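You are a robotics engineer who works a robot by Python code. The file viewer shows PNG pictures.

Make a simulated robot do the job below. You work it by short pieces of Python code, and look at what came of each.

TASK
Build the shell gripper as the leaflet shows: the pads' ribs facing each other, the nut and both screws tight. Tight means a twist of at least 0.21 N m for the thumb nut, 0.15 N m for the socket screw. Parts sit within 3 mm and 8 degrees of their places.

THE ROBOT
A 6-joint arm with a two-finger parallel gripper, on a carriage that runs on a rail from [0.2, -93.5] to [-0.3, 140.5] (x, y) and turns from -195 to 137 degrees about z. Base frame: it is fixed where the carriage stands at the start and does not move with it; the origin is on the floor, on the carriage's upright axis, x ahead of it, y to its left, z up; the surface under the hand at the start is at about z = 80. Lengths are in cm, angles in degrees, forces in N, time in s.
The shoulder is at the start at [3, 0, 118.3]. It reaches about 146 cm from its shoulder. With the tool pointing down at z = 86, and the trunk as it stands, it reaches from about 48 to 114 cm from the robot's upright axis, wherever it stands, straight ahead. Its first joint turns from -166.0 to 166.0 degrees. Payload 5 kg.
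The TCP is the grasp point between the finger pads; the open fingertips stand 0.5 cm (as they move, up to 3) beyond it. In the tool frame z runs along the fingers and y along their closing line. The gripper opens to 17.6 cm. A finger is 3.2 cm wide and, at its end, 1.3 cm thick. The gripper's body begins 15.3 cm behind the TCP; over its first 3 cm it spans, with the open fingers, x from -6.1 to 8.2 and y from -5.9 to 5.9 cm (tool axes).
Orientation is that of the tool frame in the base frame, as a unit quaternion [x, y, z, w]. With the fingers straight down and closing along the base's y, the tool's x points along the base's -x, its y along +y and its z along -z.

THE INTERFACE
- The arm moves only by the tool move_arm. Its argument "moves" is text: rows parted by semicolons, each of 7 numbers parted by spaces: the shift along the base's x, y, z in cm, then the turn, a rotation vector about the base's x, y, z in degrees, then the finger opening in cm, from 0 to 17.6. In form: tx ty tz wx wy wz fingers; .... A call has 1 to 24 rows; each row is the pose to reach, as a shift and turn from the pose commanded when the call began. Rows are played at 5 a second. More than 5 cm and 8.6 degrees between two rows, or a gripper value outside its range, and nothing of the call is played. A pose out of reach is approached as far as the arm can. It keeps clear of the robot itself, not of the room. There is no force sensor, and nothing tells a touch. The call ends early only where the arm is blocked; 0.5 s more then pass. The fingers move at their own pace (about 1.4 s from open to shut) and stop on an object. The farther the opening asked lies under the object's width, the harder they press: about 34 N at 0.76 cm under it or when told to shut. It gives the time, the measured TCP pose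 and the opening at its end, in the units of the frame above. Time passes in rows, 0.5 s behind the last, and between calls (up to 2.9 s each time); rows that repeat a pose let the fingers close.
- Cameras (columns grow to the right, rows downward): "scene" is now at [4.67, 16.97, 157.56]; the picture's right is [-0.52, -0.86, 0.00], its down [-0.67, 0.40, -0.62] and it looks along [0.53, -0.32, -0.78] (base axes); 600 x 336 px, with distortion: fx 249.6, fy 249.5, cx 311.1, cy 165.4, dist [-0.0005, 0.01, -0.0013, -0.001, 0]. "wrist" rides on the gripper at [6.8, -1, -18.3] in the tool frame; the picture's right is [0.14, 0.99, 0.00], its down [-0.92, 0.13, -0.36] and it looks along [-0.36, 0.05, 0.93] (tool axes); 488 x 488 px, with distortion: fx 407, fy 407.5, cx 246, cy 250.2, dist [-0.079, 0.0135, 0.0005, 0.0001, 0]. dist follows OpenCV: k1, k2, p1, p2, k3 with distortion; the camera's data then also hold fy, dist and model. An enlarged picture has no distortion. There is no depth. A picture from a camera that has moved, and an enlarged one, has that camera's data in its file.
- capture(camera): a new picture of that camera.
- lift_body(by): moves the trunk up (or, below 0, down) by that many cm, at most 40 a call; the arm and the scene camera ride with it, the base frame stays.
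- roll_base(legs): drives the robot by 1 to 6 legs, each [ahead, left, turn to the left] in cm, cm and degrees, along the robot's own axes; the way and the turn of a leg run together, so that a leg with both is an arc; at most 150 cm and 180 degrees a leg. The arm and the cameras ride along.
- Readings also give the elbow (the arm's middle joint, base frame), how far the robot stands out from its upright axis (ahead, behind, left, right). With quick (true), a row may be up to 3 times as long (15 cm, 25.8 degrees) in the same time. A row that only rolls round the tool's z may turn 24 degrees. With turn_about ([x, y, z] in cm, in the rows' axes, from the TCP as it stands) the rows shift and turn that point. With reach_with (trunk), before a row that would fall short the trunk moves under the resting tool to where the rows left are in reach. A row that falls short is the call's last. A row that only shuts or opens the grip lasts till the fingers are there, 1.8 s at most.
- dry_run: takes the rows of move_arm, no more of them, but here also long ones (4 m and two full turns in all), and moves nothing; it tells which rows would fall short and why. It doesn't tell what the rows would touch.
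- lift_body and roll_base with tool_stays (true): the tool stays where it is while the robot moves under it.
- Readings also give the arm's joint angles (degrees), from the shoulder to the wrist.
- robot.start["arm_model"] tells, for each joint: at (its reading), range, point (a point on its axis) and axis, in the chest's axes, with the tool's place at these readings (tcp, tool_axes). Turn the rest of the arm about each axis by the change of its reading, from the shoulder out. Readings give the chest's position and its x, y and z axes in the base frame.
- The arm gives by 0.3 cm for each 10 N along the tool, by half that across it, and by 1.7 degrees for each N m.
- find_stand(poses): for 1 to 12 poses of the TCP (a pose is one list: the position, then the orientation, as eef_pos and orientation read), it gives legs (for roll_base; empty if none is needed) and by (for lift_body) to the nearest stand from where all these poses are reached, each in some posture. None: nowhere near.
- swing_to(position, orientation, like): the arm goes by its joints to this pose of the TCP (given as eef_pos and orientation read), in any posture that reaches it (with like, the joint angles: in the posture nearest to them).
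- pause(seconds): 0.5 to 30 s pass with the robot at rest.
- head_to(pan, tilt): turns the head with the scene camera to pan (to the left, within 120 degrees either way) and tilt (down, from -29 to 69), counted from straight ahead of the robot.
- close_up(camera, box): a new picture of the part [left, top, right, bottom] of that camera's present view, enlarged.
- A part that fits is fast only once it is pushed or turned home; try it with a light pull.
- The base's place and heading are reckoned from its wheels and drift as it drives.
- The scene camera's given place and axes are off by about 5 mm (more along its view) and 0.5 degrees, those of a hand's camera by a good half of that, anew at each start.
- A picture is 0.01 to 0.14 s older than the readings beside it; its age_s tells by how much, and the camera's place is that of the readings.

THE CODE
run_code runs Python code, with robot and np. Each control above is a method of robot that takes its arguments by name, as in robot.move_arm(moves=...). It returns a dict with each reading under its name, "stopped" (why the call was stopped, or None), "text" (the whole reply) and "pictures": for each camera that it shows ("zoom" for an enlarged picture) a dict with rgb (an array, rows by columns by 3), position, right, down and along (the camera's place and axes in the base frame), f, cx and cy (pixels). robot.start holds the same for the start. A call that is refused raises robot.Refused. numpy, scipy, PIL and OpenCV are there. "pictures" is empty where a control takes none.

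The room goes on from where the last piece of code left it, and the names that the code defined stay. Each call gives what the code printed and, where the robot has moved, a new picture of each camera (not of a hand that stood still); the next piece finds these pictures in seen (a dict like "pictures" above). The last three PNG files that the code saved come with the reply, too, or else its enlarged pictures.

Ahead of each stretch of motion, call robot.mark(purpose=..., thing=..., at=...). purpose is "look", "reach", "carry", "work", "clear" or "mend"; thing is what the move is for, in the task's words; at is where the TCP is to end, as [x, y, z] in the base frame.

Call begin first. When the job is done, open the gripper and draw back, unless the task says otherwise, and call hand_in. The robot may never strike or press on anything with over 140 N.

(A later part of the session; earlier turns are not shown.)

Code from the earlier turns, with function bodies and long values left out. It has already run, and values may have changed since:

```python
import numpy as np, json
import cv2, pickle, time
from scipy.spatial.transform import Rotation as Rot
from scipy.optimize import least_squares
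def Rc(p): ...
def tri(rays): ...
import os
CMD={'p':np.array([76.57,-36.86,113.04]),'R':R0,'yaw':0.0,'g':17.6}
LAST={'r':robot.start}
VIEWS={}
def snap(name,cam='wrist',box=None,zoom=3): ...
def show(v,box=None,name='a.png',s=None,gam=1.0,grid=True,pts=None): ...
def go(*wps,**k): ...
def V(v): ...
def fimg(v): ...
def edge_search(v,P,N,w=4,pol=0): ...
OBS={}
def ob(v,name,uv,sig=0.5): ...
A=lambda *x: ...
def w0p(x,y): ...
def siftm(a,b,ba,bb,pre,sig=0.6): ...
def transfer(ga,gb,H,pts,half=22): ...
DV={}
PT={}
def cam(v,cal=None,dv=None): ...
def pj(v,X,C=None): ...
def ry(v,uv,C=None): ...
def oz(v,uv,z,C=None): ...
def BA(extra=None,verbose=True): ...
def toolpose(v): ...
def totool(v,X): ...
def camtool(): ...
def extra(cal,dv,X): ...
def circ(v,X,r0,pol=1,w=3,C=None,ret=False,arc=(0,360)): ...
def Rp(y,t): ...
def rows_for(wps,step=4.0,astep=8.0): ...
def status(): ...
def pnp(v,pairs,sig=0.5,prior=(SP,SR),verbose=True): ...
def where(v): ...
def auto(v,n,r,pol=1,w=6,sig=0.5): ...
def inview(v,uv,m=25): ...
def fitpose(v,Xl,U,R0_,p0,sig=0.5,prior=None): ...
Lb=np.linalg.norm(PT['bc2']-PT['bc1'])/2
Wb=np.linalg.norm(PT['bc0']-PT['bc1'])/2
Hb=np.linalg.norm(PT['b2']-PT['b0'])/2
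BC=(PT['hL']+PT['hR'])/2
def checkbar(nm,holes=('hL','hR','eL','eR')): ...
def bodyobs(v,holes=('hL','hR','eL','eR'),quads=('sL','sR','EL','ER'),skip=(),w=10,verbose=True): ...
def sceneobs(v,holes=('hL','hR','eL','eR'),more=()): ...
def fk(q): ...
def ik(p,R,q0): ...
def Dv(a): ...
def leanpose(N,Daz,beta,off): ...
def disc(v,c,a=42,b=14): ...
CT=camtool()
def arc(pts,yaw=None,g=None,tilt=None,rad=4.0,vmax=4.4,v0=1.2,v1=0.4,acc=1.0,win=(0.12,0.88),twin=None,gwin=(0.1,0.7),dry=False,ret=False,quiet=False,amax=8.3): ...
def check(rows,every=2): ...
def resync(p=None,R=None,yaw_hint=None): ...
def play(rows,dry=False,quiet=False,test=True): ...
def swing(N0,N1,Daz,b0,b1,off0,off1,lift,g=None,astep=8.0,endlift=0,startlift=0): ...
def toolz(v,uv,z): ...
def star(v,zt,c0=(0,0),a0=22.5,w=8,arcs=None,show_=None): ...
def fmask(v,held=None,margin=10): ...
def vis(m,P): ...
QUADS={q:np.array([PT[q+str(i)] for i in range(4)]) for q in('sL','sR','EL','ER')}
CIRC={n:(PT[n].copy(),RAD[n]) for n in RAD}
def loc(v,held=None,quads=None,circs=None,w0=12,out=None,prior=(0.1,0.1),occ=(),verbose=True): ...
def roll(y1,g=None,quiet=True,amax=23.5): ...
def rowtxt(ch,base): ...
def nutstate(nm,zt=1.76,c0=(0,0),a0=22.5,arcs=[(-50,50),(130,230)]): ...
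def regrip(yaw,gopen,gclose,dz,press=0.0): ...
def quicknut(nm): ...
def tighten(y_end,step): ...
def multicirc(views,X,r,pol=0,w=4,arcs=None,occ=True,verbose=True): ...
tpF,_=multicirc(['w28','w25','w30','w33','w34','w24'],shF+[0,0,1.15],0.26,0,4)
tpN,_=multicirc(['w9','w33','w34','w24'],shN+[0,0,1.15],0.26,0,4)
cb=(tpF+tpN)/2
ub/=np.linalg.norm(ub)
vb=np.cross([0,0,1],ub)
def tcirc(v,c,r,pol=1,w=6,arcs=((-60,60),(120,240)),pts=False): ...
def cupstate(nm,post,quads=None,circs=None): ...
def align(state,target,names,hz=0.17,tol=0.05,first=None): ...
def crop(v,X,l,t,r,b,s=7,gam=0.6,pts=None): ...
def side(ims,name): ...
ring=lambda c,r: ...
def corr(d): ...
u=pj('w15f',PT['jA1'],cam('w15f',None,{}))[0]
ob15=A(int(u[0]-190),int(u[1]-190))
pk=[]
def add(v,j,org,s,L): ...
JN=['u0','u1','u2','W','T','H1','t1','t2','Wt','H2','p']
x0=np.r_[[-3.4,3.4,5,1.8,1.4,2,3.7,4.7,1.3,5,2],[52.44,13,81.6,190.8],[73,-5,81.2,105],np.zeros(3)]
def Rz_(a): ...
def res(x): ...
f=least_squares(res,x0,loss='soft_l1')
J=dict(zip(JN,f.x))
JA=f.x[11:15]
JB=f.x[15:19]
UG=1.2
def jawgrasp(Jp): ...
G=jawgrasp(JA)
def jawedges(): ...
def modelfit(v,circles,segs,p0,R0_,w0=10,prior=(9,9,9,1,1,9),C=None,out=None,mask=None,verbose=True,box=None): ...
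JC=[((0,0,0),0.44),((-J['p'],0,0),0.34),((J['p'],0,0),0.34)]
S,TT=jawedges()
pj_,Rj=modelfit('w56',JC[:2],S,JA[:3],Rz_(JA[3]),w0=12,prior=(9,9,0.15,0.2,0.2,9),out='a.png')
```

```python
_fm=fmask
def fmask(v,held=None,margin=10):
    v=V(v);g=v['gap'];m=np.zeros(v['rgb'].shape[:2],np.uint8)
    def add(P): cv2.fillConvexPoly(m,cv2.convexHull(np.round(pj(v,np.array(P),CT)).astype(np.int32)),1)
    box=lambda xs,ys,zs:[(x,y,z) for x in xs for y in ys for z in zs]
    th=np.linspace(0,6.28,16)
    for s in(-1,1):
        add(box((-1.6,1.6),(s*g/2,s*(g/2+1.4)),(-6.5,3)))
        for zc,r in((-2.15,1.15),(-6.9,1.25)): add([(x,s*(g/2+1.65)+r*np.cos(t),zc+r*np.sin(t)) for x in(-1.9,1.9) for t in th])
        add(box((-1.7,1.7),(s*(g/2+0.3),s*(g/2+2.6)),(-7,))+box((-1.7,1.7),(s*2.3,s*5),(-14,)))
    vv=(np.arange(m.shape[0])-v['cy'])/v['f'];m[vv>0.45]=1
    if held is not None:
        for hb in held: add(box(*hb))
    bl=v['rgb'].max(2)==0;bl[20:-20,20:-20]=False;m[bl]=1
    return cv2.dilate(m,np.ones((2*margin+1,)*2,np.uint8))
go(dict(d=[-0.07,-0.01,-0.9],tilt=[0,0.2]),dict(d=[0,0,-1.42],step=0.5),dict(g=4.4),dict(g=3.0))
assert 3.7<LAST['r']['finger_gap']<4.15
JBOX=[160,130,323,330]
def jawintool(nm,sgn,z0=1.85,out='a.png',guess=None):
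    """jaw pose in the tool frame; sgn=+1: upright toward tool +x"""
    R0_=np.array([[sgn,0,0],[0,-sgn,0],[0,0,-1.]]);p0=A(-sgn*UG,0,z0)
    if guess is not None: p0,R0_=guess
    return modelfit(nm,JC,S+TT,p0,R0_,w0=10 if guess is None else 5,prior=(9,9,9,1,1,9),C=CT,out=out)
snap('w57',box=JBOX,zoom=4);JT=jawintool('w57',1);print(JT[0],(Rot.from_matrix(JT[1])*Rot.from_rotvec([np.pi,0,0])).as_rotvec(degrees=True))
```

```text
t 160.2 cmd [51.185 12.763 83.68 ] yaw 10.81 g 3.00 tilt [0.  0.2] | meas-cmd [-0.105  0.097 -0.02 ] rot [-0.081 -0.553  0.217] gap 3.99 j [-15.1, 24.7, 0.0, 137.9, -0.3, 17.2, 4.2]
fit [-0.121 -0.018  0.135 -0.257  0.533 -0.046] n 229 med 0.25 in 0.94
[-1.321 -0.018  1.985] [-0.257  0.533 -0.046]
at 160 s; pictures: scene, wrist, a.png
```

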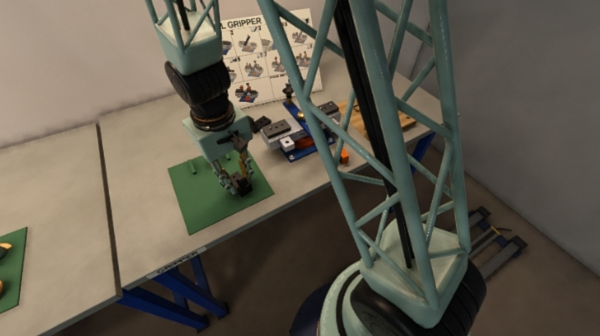

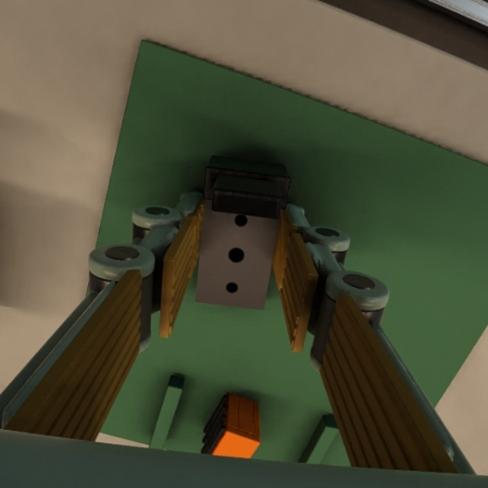

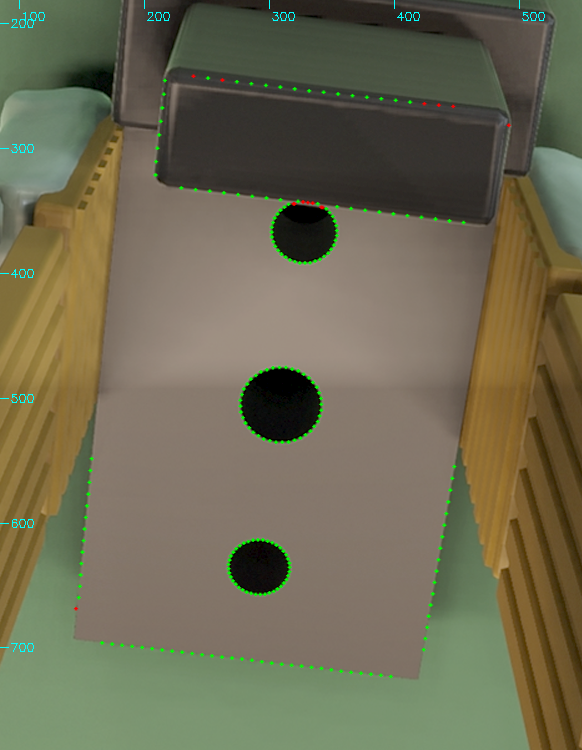

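```python
J['W']=1.99;J['u0']=-3.187;S,TT=jawedges();JC=[((0,0,0),0.442),((-J['p'],0,0),0.342),((J['p'],0,0),0.342)]
JT=jawintool('w57',1,guess=JT,out=None);print(JT[0])
def jawheld(JT):
    out=[]
    for us,ws,zs in(((-3.2,5),2,(-1.4,0)),((3.4,5),2,(0,2)),((3.7,4.7),1.4,(2,4.8))):
        P=np.array([(u,w,z) for u in us for w in(-ws,ws) for z in zs])@JT[1].T+JT[0];out.append(tuple((P[:,i].min(),P[:,i].max()) for i in range(3)))
    return out
HL=A(59.108,-4.152,89.845);HR=A(59.185,-22.570,89.845)
def jawstate(nm,tgt,az,sgn,occ=(),quads=None,circs=None):
    global JT
    snap(nm);p,R=loc(nm,jawheld(JT),out='b.png',occ=occ,quads=quads,circs=circs)
    snap(nm+'z',box=JBOX,zoom=4);JT=jawintool(nm+'z',sgn,guess=JT)
    c=p+R@JT[0];Rw=R@JT[1];b=c+Rw@A(0,0,-1.38);e=(Rot.from_matrix(Rw@Rz_(az).T)).as_rotvec(degrees=True)
    print('in tool',JT[0],'| bottom-target',b-tgt,'rot err',e);return b-tgt,e
robot.mark(purpose='carry',thing='jaw',at=[59.1,-5.45,93.25])
yw=90.2;Pt=HL+A(0,0,1.38)-Rp(yw,[0,0]).apply(JT[0]);print(Pt)
arc([[51.2,12.76,97],Pt+[0,0,4.2],Pt+[0,0,1.6]],yaw=yw,tilt=[0,0],rad=4,win=(0.15,0.8))
db,e=jawstate('w58',HL,-89.8,1)
```

```text
fit [-0.035  0.002  0.088 -0.095 -0.104  0.019] n 223 med 0.17 in 0.98
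[-1.356 -0.016  2.073]
[59.097 -5.508 93.298]
t 164.0 cmd [59.097 -5.508 94.898] yaw 90.20 g 3.00 tilt [0. 0.] | meas-cmd [-0.047 -0.102 -0.128] rot [ 0.081 -0.243  0.124] gap 3.99 j [5.6, 18.5, 0.0, 125.4, 0.2, 35.9, -96.2]
loc w58 [-0.043 -0.011 -0.066 -0.026 -0.007 -0.015] n 44 med 0.33 in 0.98
tool [58.963 -5.647 94.896] -cmd [-0.134 -0.139 -0.001] rot-cmd [ 0.174 -0.136  0.028]
fit [ 0.018 -0.002 -0.054  0.139  0.511  0.004] n 207 med 0.23 in 0.94
in tool [-1.338 -0.018  2.018] | bottom-target [-0.129 -0.169  1.657] rot err [-0.767  0.073  0.048]
at 164 s; pictures: scene, wrist, b.png, a.png
```

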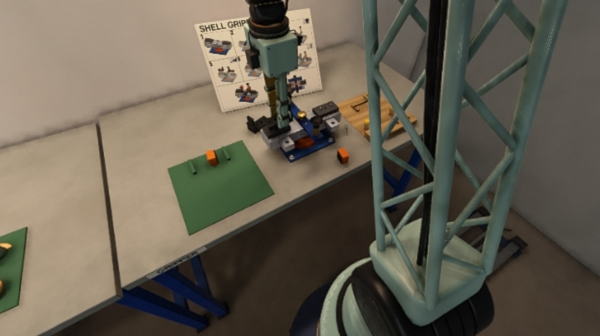

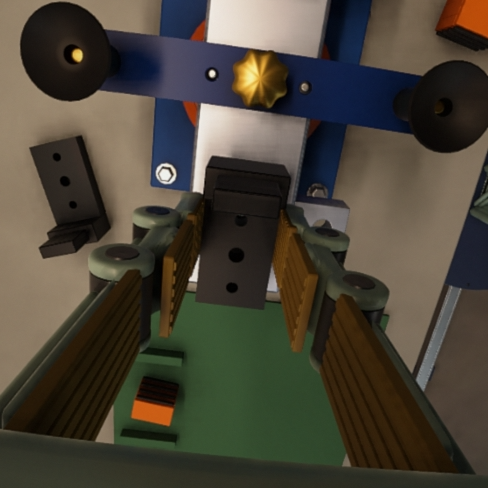

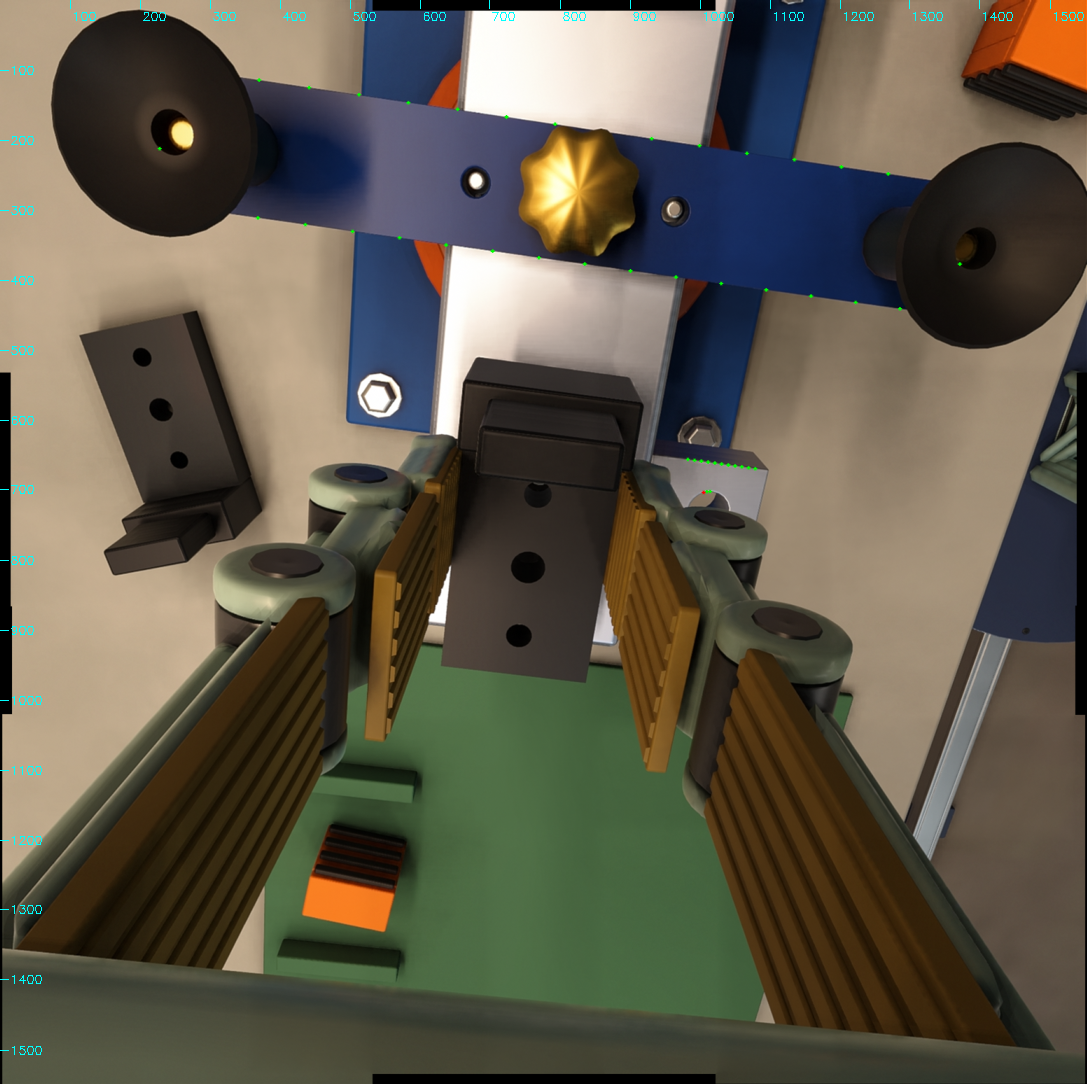

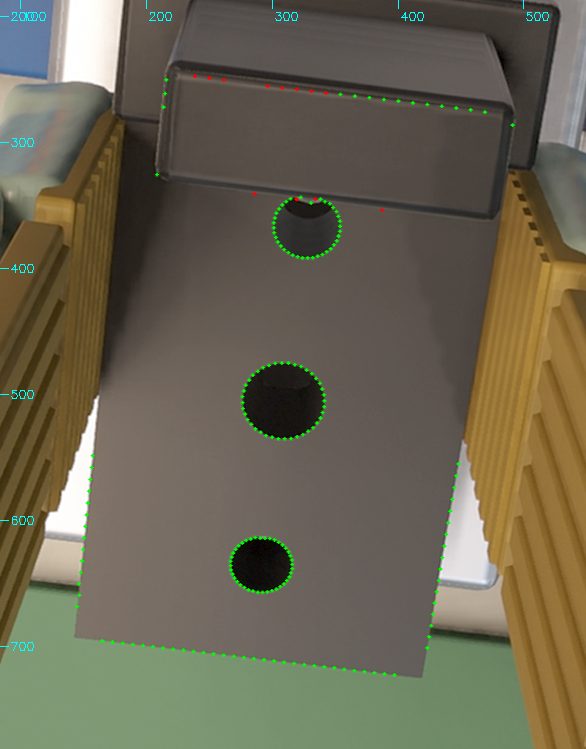

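```python
for nm_,sg in(('bhF',1),('bhN',-1)):
    X=A(*(cb+sg*Hb*ub)[:2],89.52);X2,r=multicirc(['w37','w39','w41','w25','w28'] if sg>0 else ['w37','w49','w54','w24'],X,0.37,0,3);print(X)
    CIRC[nm_]=(A(*X[:2],89.52),0.37)
for nm_,X,vs in(('bBR',PT['boltBR']-[0,0,0.4],['w37','w25','w28','w33','w1','w30']),('bBL',A(65.3,-5.7,80.75),['w37','w25','w28','w24','w1','w30'])):
    X2,r=multicirc(vs,X,0.9,-1,7);CIRC[nm_]=(X2,r)
CUPOCC=[ring(A(*t[:2],94.7),2.1) for t in(tpF,tpN)]
CUPOCC=[np.vstack([ring(A(*t[:2],94.7),2.15),ring(A(*t[:2],89.5),1.1)]) for t in(tpF,tpN)]+[np.vstack([ring(A(*BC[:2],91.5),1.6),ring(A(*BC[:2],90),1.6)])]
p,R=loc('w58',jawheld(JT),out='b.png',occ=CUPOCC)
c=p+R@JT[0];print(c+R@JT[1]@A(0,0,-1.38)-HL)
```

```text
circle [ 61.741 -13.306  89.444] r 0.374 [('w37', 57, 0.14), ('w39', 57, 0.12), ('w41', 56, 0.15), ('w25', 60, 1.14), ('w28', 60, 0.45)]
[ 61.7   -13.312  89.52 ]
circle [ 56.538 -13.319  89.464] r 0.370 [('w37', 59, 0.36), ('w49', 52, 0.3), ('w54', 47, 0.28), ('w24', 59, 0.37)]
[ 56.526 -13.331  89.52 ]
circle [ 65.39  -21.038  80.777] r 0.824 [('w37', 60, 0.32), ('w25', 52, 1.07), ('w28', 60, 0.81), ('w33', 60, 0.43), ('w1', 60, 0.31), ('w30', 17, 1.09)]
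circle [65.349 -5.62  80.795] r 0.831 [('w37', 60, 0.65), ('w25', 55, 0.81), ('w28', 60, 0.59), ('w24', 32, 1.18), ('w1', 45, 0.43), ('w30', 59, 0.48)]
loc w58 [-0.102 -0.049 -0.115 -0.096 -0.229 -0.112] n 155 med 0.28 in 0.91
tool [59.101 -5.658 94.936] -cmd [ 0.004 -0.15   0.039] rot-cmd [ 0.277 -0.366  0.038]
[ 0.022 -0.174  1.7  ]
at 164 s; pictures: b.png
```

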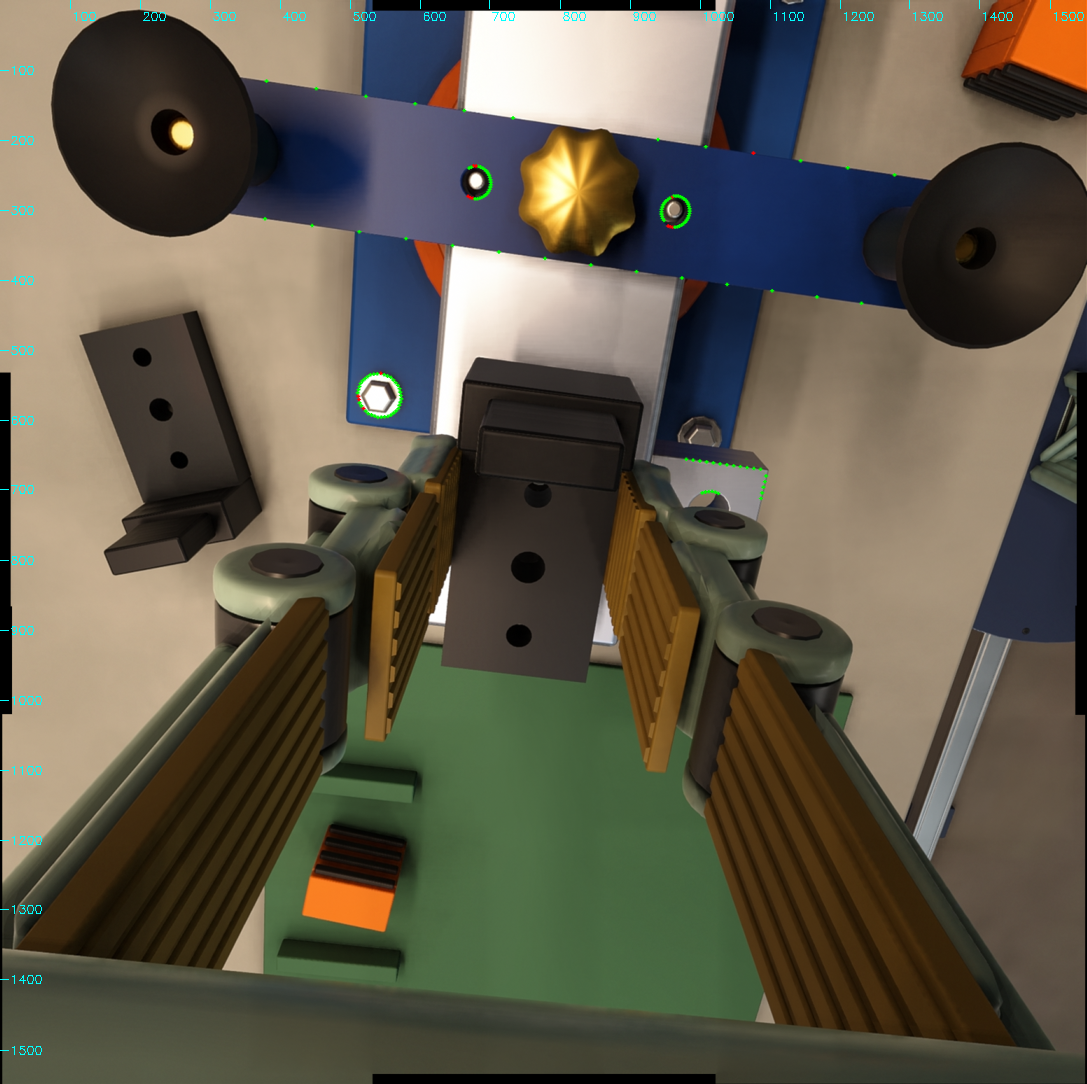

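```python
CIRC['bhF']=(A(61.735,-13.305,89.455),0.372);CIRC['bhN']=(A(56.54,-13.32,89.455),0.372)
cb=A(59.135,-13.314,89.46)
QUADS['bar']=np.array([[*(cb+a*Lb*ub+b*Wb*vb)[:2],89.46] for a,b in((-1,-1),(-1,1),(1,1),(1,-1))])
p,R=loc('w58',jawheld(JT),occ=CUPOCC)
db=p+R@JT[0]+R@JT[1]@A(0,0,-1.38)-HL;print(db)
go(dict(d=[*corr(-db),1.05-db[2]],tilt=[0.4,0]),quiet=True)
db,e=jawstate('w59',HL,-89.8,1,occ=CUPOCC);os.remove('b.png')
```

```text
loc w58 [-0.156 -0.032 -0.109 -0.064 -0.142 -0.122] n 162 med 0.32 in 0.90
tool [59.125 -5.647 94.934] -cmd [ 0.028 -0.139  0.036] rot-cmd [ 0.234 -0.294  0.079]
[ 0.04  -0.166  1.696]
loc w59 [-0.023 -0.071 -0.124 -0.08  -0.107 -0.16 ] n 166 med 0.36 in 0.90
tool [59.04  -5.484 94.25 ] -cmd [-0.026 -0.103 -0.002] rot-cmd [ 0.346 -0.561  0.02 ]
fit [ 0.006 -0.001 -0.014  0.004  0.047  0.008] n 205 med 0.22 in 0.94
in tool [-1.332 -0.018  2.004] | bottom-target [-0.027  0.02   1.038] rot err [-0.242 -0.355  0.031]
at 165 s; pictures: scene, wrist, a.png
```

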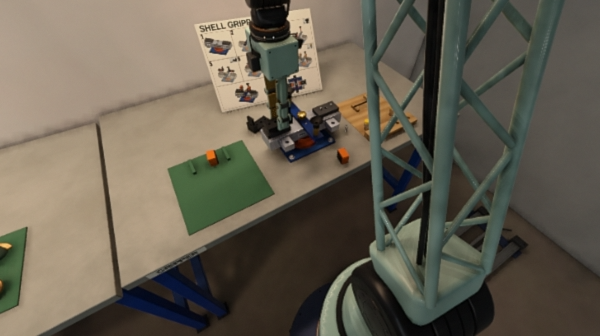

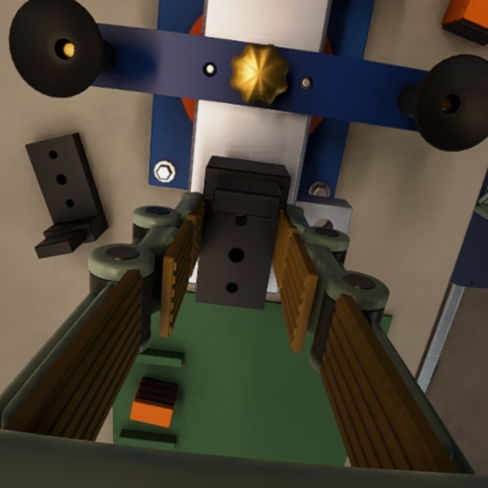

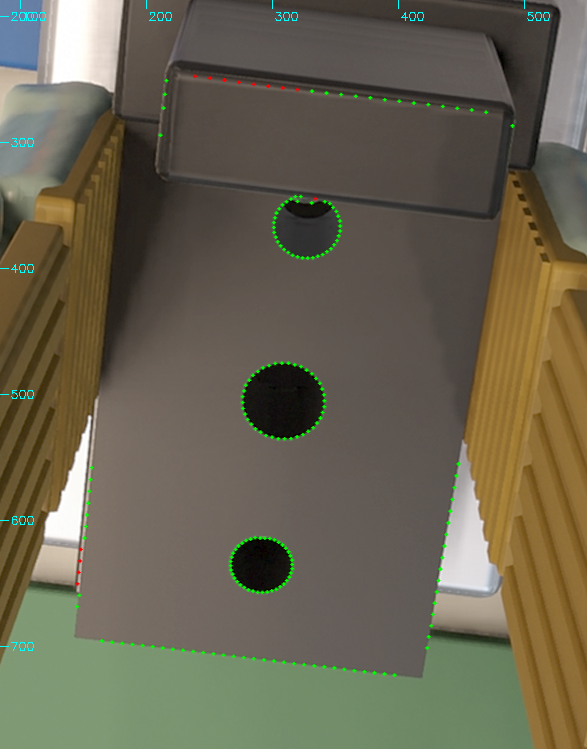

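```python
go(dict(d=[0.02,-0.01,-0.1]),dict(d=[0,0,-0.45],n=3),quiet=True)
db,e=jawstate('w60',HL,-89.8,1,occ=CUPOCC)
if db[2]<0.65:
    go(dict(d=[0,0,-db[2]-0.2],n=3))
    db,e=jawstate('w61',HL,-89.8,1,occ=CUPOCC)
os.remove('b.png')
```

```text
loc w60 [-0.007 -0.132 -0.131 -0.013 -0.094 -0.099] n 153 med 0.37 in 0.88
tool [59.056 -5.548 93.705] -cmd [-0.03  -0.157  0.004] rot-cmd [ 0.303 -0.089 -0.004]
fit [-0.002  0.     0.007 -0.002 -0.001 -0.004] n 204 med 0.22 in 0.95
in tool [-1.334 -0.018  2.012] | bottom-target [-0.038 -0.044  0.485] rot err [-0.284  0.118  0.013]
t 166.5 cmd [59.086 -5.391 93.016] yaw 90.20 g 3.00 tilt [0.4 0. ] | meas-cmd [-0.126 -0.039  0.284] rot [-0.076 -0.161 -0.038] gap 3.99 j [5.6, 19.7, 0.0, 126.2, 0.8, 34.1, -96.6]
loc w61 [ 0.021 -0.023  0.046  0.008  0.039  0.002] n 39 med 0.73 in 0.62
tool [58.866 -5.438 93.239] -cmd [-0.22  -0.047  0.223] rot-cmd [ 0.108 -0.    -0.079]
fit [-0.011  0.001  0.021 -0.092  0.06  -0.006] n 204 med 0.21 in 0.93
in tool [-1.345 -0.018  2.032] | bottom-target [-0.234  0.065 -0.006] rot err [-0.54   0.299 -0.055]
at 167 s; pictures: scene, wrist, a.png
```

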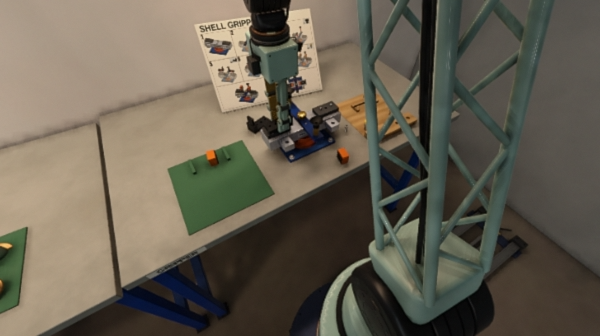

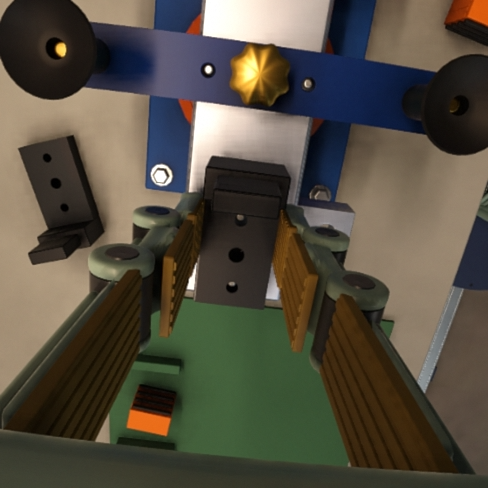

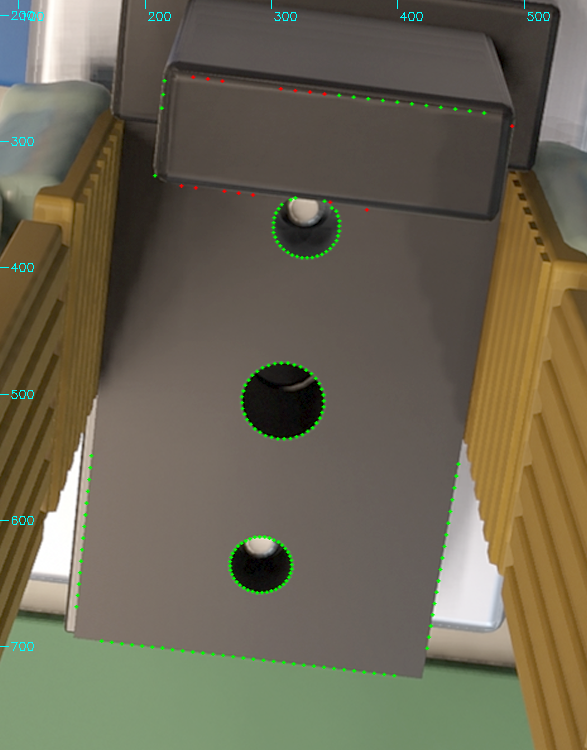

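```python
_loc=loc
def loc(v,held=None,quads=None,circs=None,w0=12,out=None,prior=(0.1,0.1),occ=(),verbose=True):
    nm=V(v)['name'];m=fmask(v,held);quads=QUADS if quads is None else {q:QUADS[q] for q in quads};circs=CIRC if circs is None else {q:CIRC[q] for q in circs}
    DV[nm]=np.zeros(6)
    for P in occ:
        Pc=(np.array(P)-cam(v)[0])@cam(v)[1]
        if Pc[:,2].min()>2: cv2.fillConvexPoly(m,cv2.convexHull(np.round(pj(v,np.array(P))).astype(np.int32)),1)
    th=np.linspace(0,2*np.pi,40,endpoint=False);Xs=[];Ts=[]
    for n,(c,r) in circs.items(): Xs.append(c+r*np.c_[np.cos(th),np.sin(th),0*th]);Ts.append(np.c_[-np.sin(th),np.cos(th),0*th])
    for q,C in quads.items():
        for i in range(len(C)):
            a,b=C[i],C[(i+1)%len(C)];n=int(np.clip(np.linalg.norm(b-a)*3,12,50));t=np.linspace(0.05,0.95,n)[:,None];Xs.append(a+(b-a)*t);Ts.append(np.tile((b-a)/np.linalg.norm(b-a),(n,1)))
    X=np.vstack(Xs);T=np.vstack(Ts)
    # coarse search over camera shifts on the gradient picture
    im=cv2.GaussianBlur(fimg(v),(0,0),1.2);gx=cv2.Sobel(im,cv2.CV_32F,1,0).mean(2)/8;gy=cv2.Sobel(im,cv2.CV_32F,0,1).mean(2)/8
    P=pj(v,X);ok=vis(m,P);Tt=pj(v,X+T*0.01)-P;N=np.c_[Tt[:,1],-Tt[:,0]];N/=np.linalg.norm(N,axis=1)[:,None];best=(-1,None)
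    o,R=cam(v);Xc=(X[ok]-o)@R;vv=V(v)
    for dz in(-0.24,-0.12,0,0.12,0.24):
        for dx in np.arange(-0.36,0.361,0.03):
            for dy in np.arange(-0.36,0.361,0.03):
                c=Xc-A(dx,dy,dz);i=np.clip(np.round(vv['cx']+vv['f']*c[:,0]/c[:,2]).astype(int),0,gx.shape[1]-1);j=np.clip(np.round(vv['cy']+vv['f']*c[:,1]/c[:,2]).astype(int),0,gx.shape[0]-1)
                sc=np.tanh(np.abs(gx[j,i]*N[ok,0]+gy[j,i]*N[ok,1])/5).mean()-0.15*(dx*dx+dy*dy+dz*dz)
                if sc>best[0]: best=(sc,A(dx,dy,dz,0,0,0))
    DV[nm]=best[1]
    for w in(4.5,3,2.5,2):
        P=pj(v,X);ok=vis(m,P)
        E,s=edge_search(v,P[ok],N[ok],w);g=s>2;E=E[g];Xo=X[ok][g];No=N[ok][g];fs=max(0.5,w/5)
        def res(d):
            e=((pj(v,Xo,cam(v,None,{nm:d}))-E)*No).sum(1)/fs;return np.r_[np.sign(e)*np.sqrt(np.log1p(e*e))*0.5,d[:3]/prior[0],d[3:]/prior[1]]
        DV[nm]=least_squares(res,DV[nm]+1e-4).x
    e=((pj(v,Xo)-E)*No).sum(1)
    if verbose: print('loc',nm,DV[nm],'n',len(e),'/',ok.sum(),'med %.2f'%np.median(np.abs(e)),'in %.2f'%(np.abs(e)<1).mean())
    if out: show(v,None,out,s=0.65,pts=[(*p_,255,0,0) if abs(x)>1 else (*p_,0,255,0) for p_,x in zip(E,e)])
    return where(v) if verbose else toolpose(v)
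p,R=loc('w61',jawheld(JT),occ=CUPOCC);print(p+R@JT[0]+R@JT[1]@A(0,0,-1.38)-HL)
robot.mark(purpose='clear',thing='jaw',at=[59.1,-5.4,99])
go(dict(d=[0,0,0.15],g=4.3),dict(g=5.6),quiet=True)
G=jawgrasp(JB);print(G)
robot.mark(purpose='reach',thing='jaw',at=[G[0],G[1],83.15])
arc([[59.09,-5.39,101.5],[G[0],G[1],100],[G[0],G[1],85.7]],yaw=JB[3],tilt=[0,0],rad=4,win=(0.25,0.75))
snap('w62',box=[80,40,408,368]);p,R=where('w62')
pj_,Rj=modelfit('w62',JC,S,JB[:3],Rz_(JB[3]),w0=14,prior=(9,9,0.15,0.2,0.2,9),out='a.png')
gt=totool('w62',pj_+Rj@A(UG,0,0));print('grasp pt in tool',gt,'yaw',np.degrees(np.arctan2(Rj[1,0],Rj[0,0])))
```

```text
loc w61 [-0.092 -0.128 -0.114 -0.083 -0.171 -0.118] n 210 / 218 med 0.37 in 0.89
tool [59.066 -5.539 93.361] -cmd [-0.02  -0.148  0.345] rot-cmd [ 0.231 -0.224 -0.045]
[-0.022 -0.029  0.118]
[73.015 -2.956 81.119]
t 170.3 cmd [73.015 -2.956 85.7  ] yaw 108.96 g 5.60 tilt [0. 0.] | meas-cmd [-0.265 -0.024 -0.07 ] rot [ 0.373 -0.266  0.003] gap 5.57 j [2.5, 33.4, 0.0, 112.3, 0.9, 34.3, -112.4]
tool [72.633 -2.992 85.561] -cmd [-0.382 -0.036 -0.139] rot-cmd [ 0.532 -0.128 -0.022]
fit [-0.125  0.053  0.108 -0.017 -0.002 -0.357] n 210 med 0.11 in 0.99
grasp pt in tool [ 0.033 -0.258  4.336] yaw 108.60464377249701
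at 170 s; pictures: scene, wrist, a.png
```

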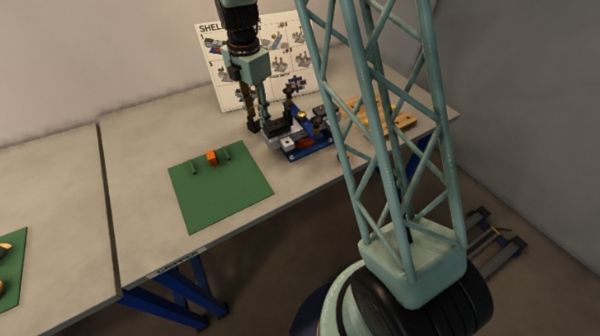

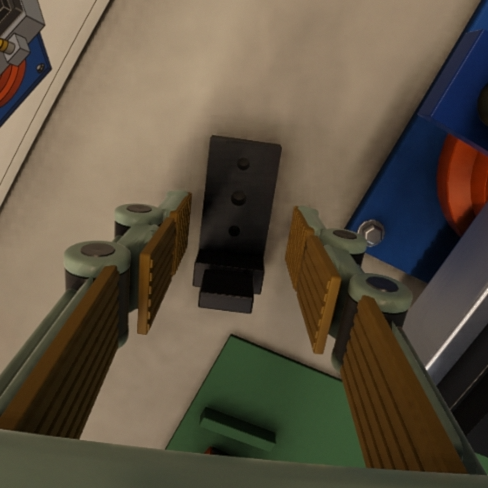

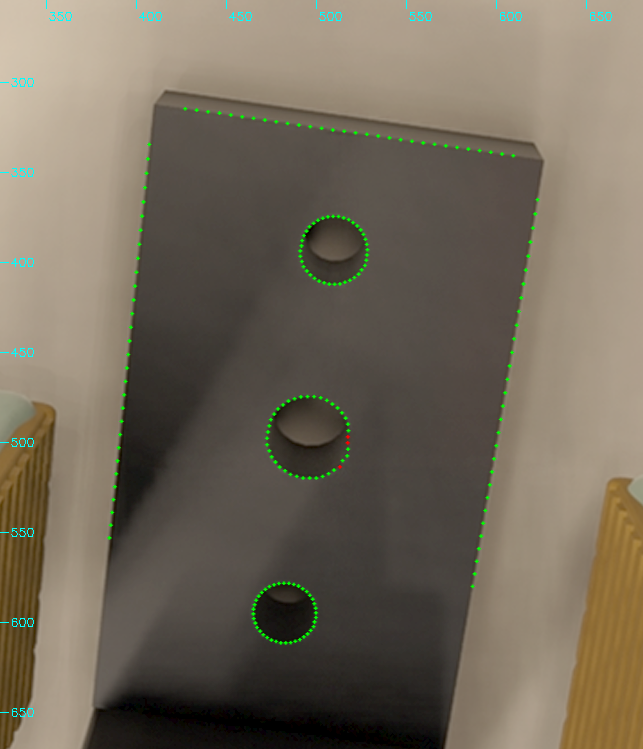

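```python
d=R@A(gt[0],gt[1]*0.85,0)
go(dict(d=[d[0],d[1],-0.9],yaw=108.6),dict(d=[0,0,-(gt[2]-1.88-0.9)],step=0.5),dict(g=4.4),dict(g=3.0))
assert 3.7<LAST['r']['finger_gap']<4.15
JBOX=[160,130,323,330]
snap('w63',box=JBOX,zoom=4);JT=jawintool('w63',-1,z0=1.95,out=None);print(JT[0],Rot.from_matrix(JT[1]).as_rotvec(degrees=True))
assert np.linalg.norm(JT[0]-A(1.2,0,1.95))<0.5
robot.mark(purpose='carry',thing='jaw',at=[59.2,-21.3,93.2])
yw=90.2;Pt=HR+A(0,0,1.38)-Rp(yw,[0,0]).apply(JT[0]);print(Pt)
arc([[*CMD['p'][:2],101.5],Pt+[0,0,8],Pt+[0,0,1.6]],yaw=yw,tilt=[0,0],rad=4,win=(0.35,0.8))
db,e=jawstate('w64',HR,90.2,-1,occ=CUPOCC)
```

```text
t 172.4 cmd [73.233 -2.916 83.244] yaw 108.60 g 3.00 tilt [0. 0.] | meas-cmd [-0.203 -0.004 -0.114] rot [ 0.506 -0.081 -0.208] gap 4.01 j [2.5, 35.3, 0.0, 112.5, 1.0, 32.1, -112.1]
fit [-0.136 -0.022 -0.064  0.226  0.345 -0.118] n 197 med 0.24 in 0.95
[ 1.064 -0.022  1.886] [  -0.185 -179.655   -0.354]
[ 59.159 -21.506  93.111]
t 175.8 cmd [ 59.159 -21.506  94.711] yaw 90.20 g 3.00 tilt [0. 0.] | meas-cmd [-0.159  0.026 -0.141] rot [ 0.162 -0.162  0.124] gap 4.01 j [20.9, 21.1, 0.0, 121.1, 0.4, 37.7, -111.8]
loc w64 [-0.063  0.009 -0.087  0.024 -0.063 -0.154] n 240 / 264 med 0.26 in 0.98
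tool [ 59.17  -21.54   94.652] -cmd [ 0.011 -0.034 -0.059] rot-cmd [ 0.346 -0.242  0.164]
fit [ 0.014 -0.003 -0.061 -0.003  0.913 -0.05 ] n 199 med 0.31 in 0.94
in tool [ 1.078 -0.025  1.825] | bottom-target [ 0.036 -0.059  1.596] rot err [-0.91  -0.471  0.33 ]
at 176 s; pictures: scene, wrist, b.png, a.png
```

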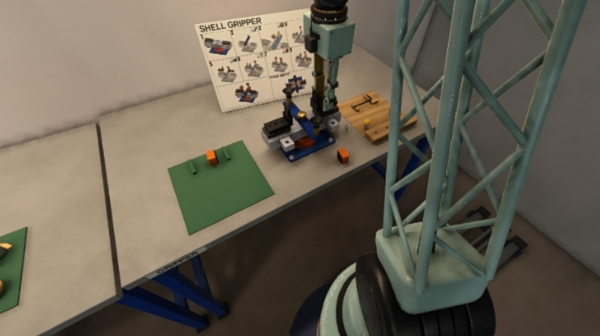

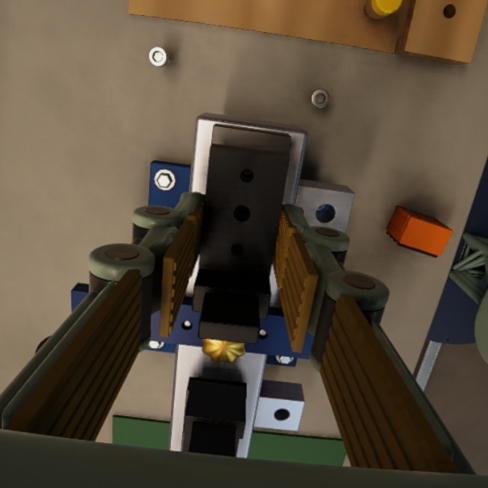

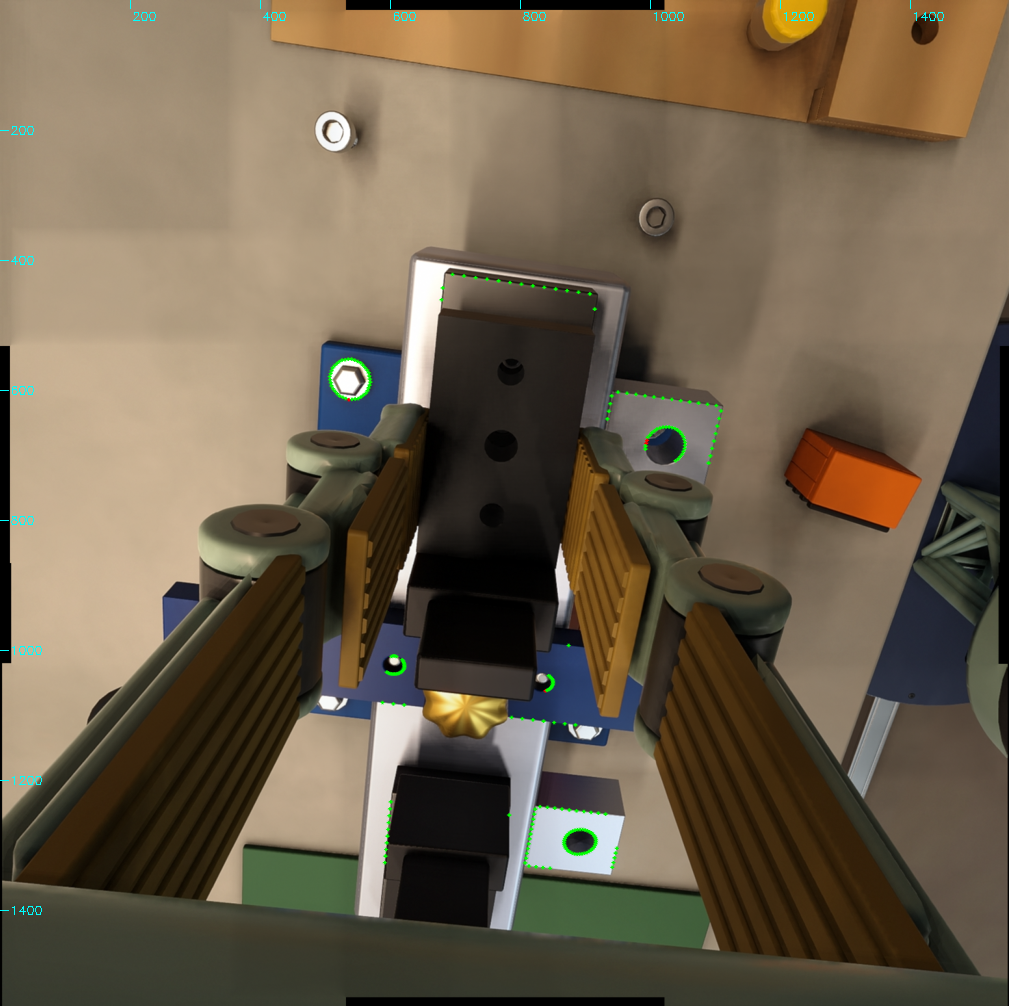

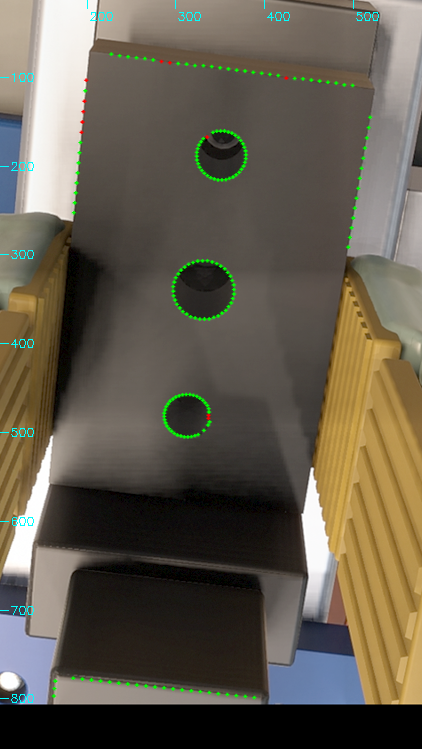

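```python
go(dict(d=[-0.02,0.05,1.05-db[2]],yaw=90.0,tilt=[0.2,0.1]),quiet=True)
db,e=jawstate('w65',HR,90.2,-1,occ=CUPOCC)
if np.hypot(*db[:2])<0.13:
    go(dict(d=[*corr(-db),-0.08]),dict(d=[0,0,-0.45],n=3),quiet=True)
    db,e=jawstate('w66',HR,90.2,-1,occ=CUPOCC)
    if db[2]<0.67:
        go(dict(d=[0,0,-db[2]-0.2],n=3))
        db,e=jawstate('w67',HR,90.2,-1,occ=CUPOCC)
os.remove('b.png')
```

```text
loc w65 [-0.095  0.012 -0.124 -0.064 -0.069 -0.125] n 228 / 251 med 0.25 in 0.98
tool [ 59.077 -21.484  94.073] -cmd [-0.062 -0.028 -0.093] rot-cmd [ 0.097 -0.269 -0.126]
fit [-0.009  0.     0.024  0.03   0.128  0.071] n 199 med 0.26 in 0.97
in tool [ 1.068 -0.025  1.849] | bottom-target [-0.07   0.001  0.993] rot err [-1.089 -0.421 -0.23 ]
loc w66 [-0.12   0.018 -0.103 -0.082 -0.057 -0.045] n 210 / 233 med 0.28 in 0.98
tool [ 59.119 -21.583  93.597] -cmd [-0.055 -0.126 -0.039] rot-cmd [ 0.116 -0.362 -0.039]
fit [ 0.001 -0.001 -0.003  0.006 -0.02  -0.003] n 194 med 0.24 in 0.97
in tool [ 1.069 -0.026  1.846] | bottom-target [-0.02  -0.097  0.52 ] rot err [-1.05  -0.522 -0.141]
t 178.6 cmd [ 59.174 -21.457  92.915] yaw 90.00 g 3.00 tilt [0.2 0.1] | meas-cmd [-0.134 -0.093  0.265] rot [ 0.205 -0.343 -0.163] gap 4.01 j [21.1, 22.1, 0.0, 121.9, 0.8, 35.9, -111.9]
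loc w67 [-0.077  0.004 -0.164 -0.01  -0.055 -0.006] n 208 / 229 med 0.31 in 0.97
tool [ 59.114 -21.593  93.265] -cmd [-0.06  -0.136  0.35 ] rot-cmd [ 0.278 -0.493 -0.049]
fit [ 0.003  0.001 -0.009  0.021 -0.099 -0.005] n 193 med 0.27 in 0.95
in tool [ 1.073 -0.024  1.837] | bottom-target [-0.019 -0.099  0.195] rot err [-0.788 -0.674 -0.148]
at 179 s; pictures: scene, wrist, a.png
```

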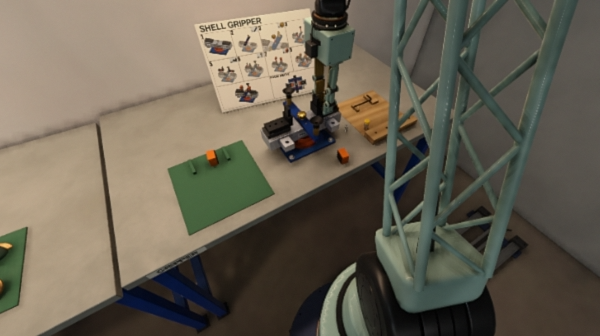

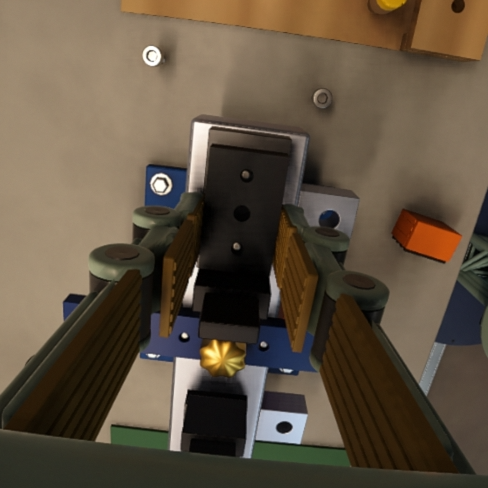

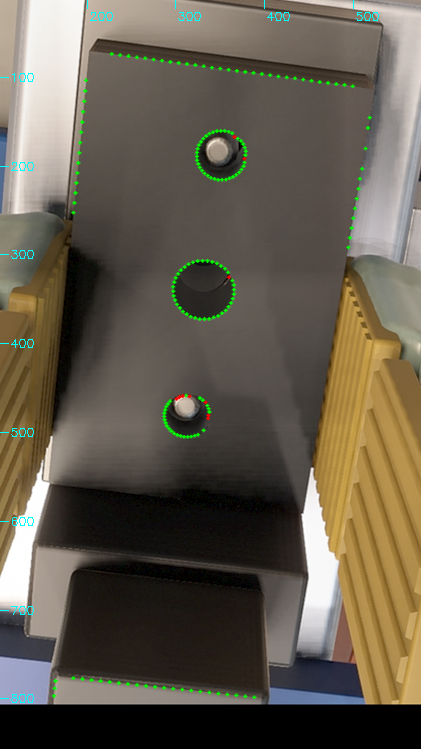

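```python
SC1,r1=multicirc(['w64','w67','w49','w5','w11'],A(54.45,-28.77,82.5),0.64,0,6)
SC2,r2=multicirc(['w64','w67','w25','w37','w5'],A(66.23,-30.0,82.5),0.64,0,6)
sceneobs('s1',holes=('hR','eR','eL'))
for cw,cs in((A(334,501)/.75,(344.3,186)),(A(822,563)/.75,(186.6,245.4))):
    c=disc('w1',cw,37,12);X,e=tri([ry('w1',c),ry('s1',cs)]);print(totool('w1',X),e)
KX=1.8
ims=[]
for s_ in(-1,1):
    g=VIEWS['w67']['gap'];th_=np.linspace(0,6.28,40)
    P=np.vstack([[(x,s_*(g/2+1.65)-0.04+r*np.cos(t),-1.95+r*np.sin(t)) for t in th_] for x,r in((1.75,1.1),(1.3,1.1))])
    u=pj('w67',P,CT);l,t=u.min(0)-40;ims.append(show('w67',[l,t,l+230,t+170],None,s=3,gam=0.7,grid=False,pts=u))
side(ims,'a.png')
snap('s67','scene',[290,80,350,125],6);sceneobs('s67',holes=('eR',))
p,R=toolpose('w67');g=VIEWS['w67']['gap']
P=np.vstack([[(x,(g/2+1.65)+r*np.cos(t),-1.95+r*np.sin(t)) for t in th_] for x,r in((1.75,1.1),(-1.75,1.1))])@R.T+p
side([crop('s67',p,70,70,70,70,s=6,pts=pj('s67',P))],'b.png')
```

```text
circle [ 54.517 -28.845  82.473] r 0.630 [('w64', 58, 0.2), ('w67', 60, 0.44), ('w49', 44, 0.44), ('w5', 51, 0.18), ('w11', 20, 1.21)]
circle [ 66.27  -30.042  82.435] r 0.611 [('w64', 60, 0.2), ('w67', 60, 0.33), ('w25', 51, 0.5), ('w37', 60, 0.83), ('w5', 60, 0.78)]
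pnp s1 [-0.023  0.009 -0.023  0.002 -0.006 -0.007] res [0.2 0.1 0.2]
[ 1.621 -4.857 -1.337] [0.046, 0.046]
[ 1.658  4.854 -1.383] [0.015, 0.015]
pnp s67 [ 0.002  0.029  0.005 -0.007  0.     0.001] res [0.]
at 179 s; pictures: a.png, b.png
```

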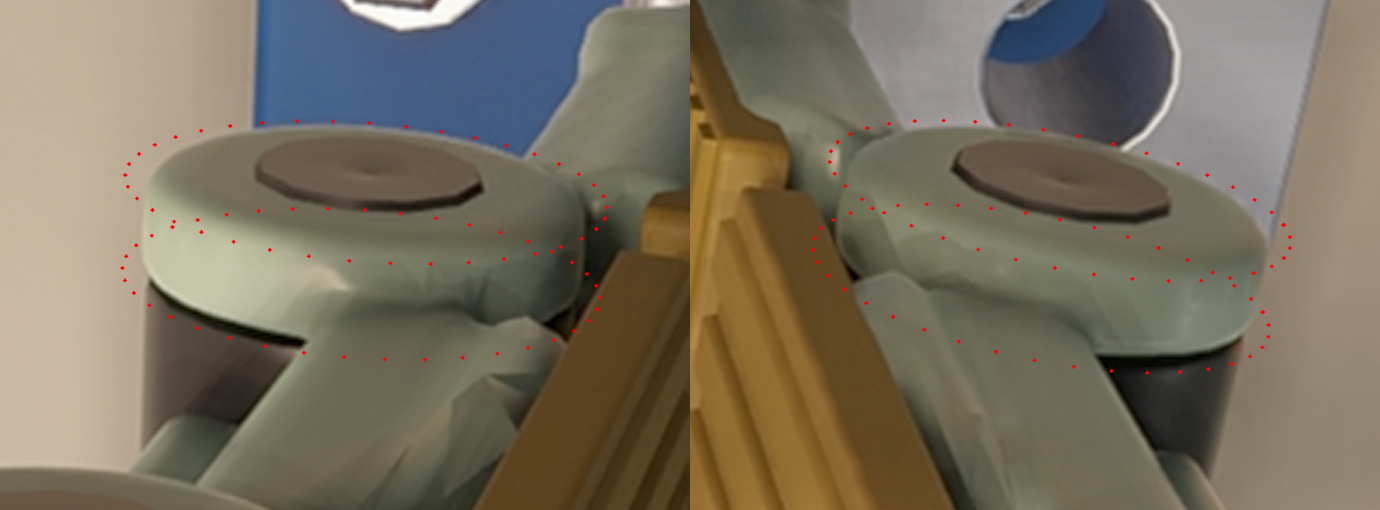

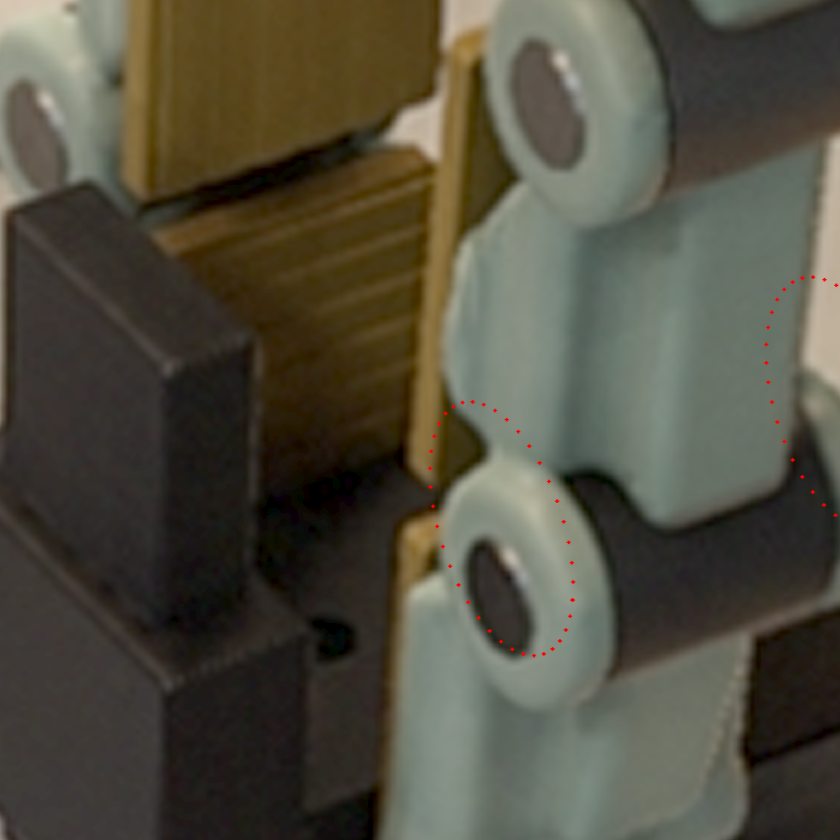

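```python
def fmask(v,held=None,margin=10):
    v=V(v);g=v['gap'];m=np.zeros(v['rgb'].shape[:2],np.uint8)
    def add(P): cv2.fillConvexPoly(m,cv2.convexHull(np.round(pj(v,np.array(P),CT)).astype(np.int32)),1)
    box=lambda xs,ys,zs:[(x,y,z) for x in xs for y in ys for z in zs]
    th=np.linspace(0,6.28,16)
    for s in(-1,1):
        add(box((-1.6,1.6),(s*g/2,s*(g/2+1.4)),(-6.5,3)))
        for zc,r,xx,yy in((-1.45,1.1,1.65,1.83),(-6.9,1.25,1.9,1.65)): add([(x,s*(g/2+yy)+r*np.cos(t),zc+r*np.sin(t)) for x in(-xx,xx) for t in th])
        add(box((-1.7,1.7),(s*(g/2+0.3),s*(g/2+2.6)),(-7,))+box((-1.7,1.7),(s*2.3,s*5),(-14,)))
    vv=(np.arange(m.shape[0])-v['cy'])/v['f'];m[vv>0.45]=1
    if held is not None:
        for hb in held: add(box(*hb))
    bl=v['rgb'].max(2)==0;bl[20:-20,20:-20]=False;m[bl]=1
    return cv2.dilate(m,np.ones((2*margin+1,)*2,np.uint8))
robot.mark(purpose='clear',thing='jaw',at=[59.2,-21.5,97])
go(dict(d=[0,0,0.15],g=4.3),dict(g=5.2),quiet=True)
robot.mark(purpose='reach',thing='socket screw',at=[54.5,-28.85,84.75])
arc([[59.17,-21.46,100.5],[54.4,-28.95,98],[54.4,-28.95,94.5]],yaw=49,g=2.8,tilt=[0,0],rad=4,win=(0.33,0.85),gwin=(0.45,0.85))
snap('w68');p,R=loc('w68',occ=CUPOCC,out='b.png')
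print('screw in tool',totool('w68',SC1))
snap('s68','scene',[255,85,355,141],6);sceneobs('s68',holes=('eL','eR'))
def jawring(Hc,az): 
    return np.array([Hc+A(0,0,1.38)+Rz_(az)@A(*q) for q in[(J['u0'],2,0),(J['u0'],-2,0),(J['u0'],2,-1.38),(J['u0'],-2,-1.38),(J['t1'],1.36,J['H2']),(J['t2'],1.36,J['H2']),(J['t1'],-1.36,J['H2']),(J['t2'],-1.36,J['H2']),(0,0,0),(2,0,0),(-2,0,0),(J['u2'],2,-1.38),(J['u2'],-2,-1.38)]])
show('s68',None,'a.png',gam=0.6,s=1.8,pts=pj('s68',np.vstack([jawring(HL,-89.8),jawring(HR,90.2)])))
```

```text
t 182.1 cmd [ 54.4  -28.95  94.5 ] yaw 49.00 g 2.80 tilt [0. 0.] | meas-cmd [-0.19 -0.02 -0.04] rot [ 0.238 -0.521 -0.226] gap 2.82 j [29.5, 20.4, 0.0, 122.8, 0.7, 36.4, -79.1]
loc w68 [ 0.242 -0.108  0.03   0.049  0.118 -0.021] n 19 / 105 med 0.08 in 0.84
tool [ 53.93  -28.807  94.263] -cmd [-0.47   0.143 -0.237] rot-cmd [ 0.286 -0.508 -0.136]
screw in tool [-0.244 -0.427 11.794]
pnp s68 [-0.     0.103 -0.065 -0.007  0.006 -0.034] res [1.2 1.1]
at 182 s; pictures: scene, wrist, b.png, a.png
```

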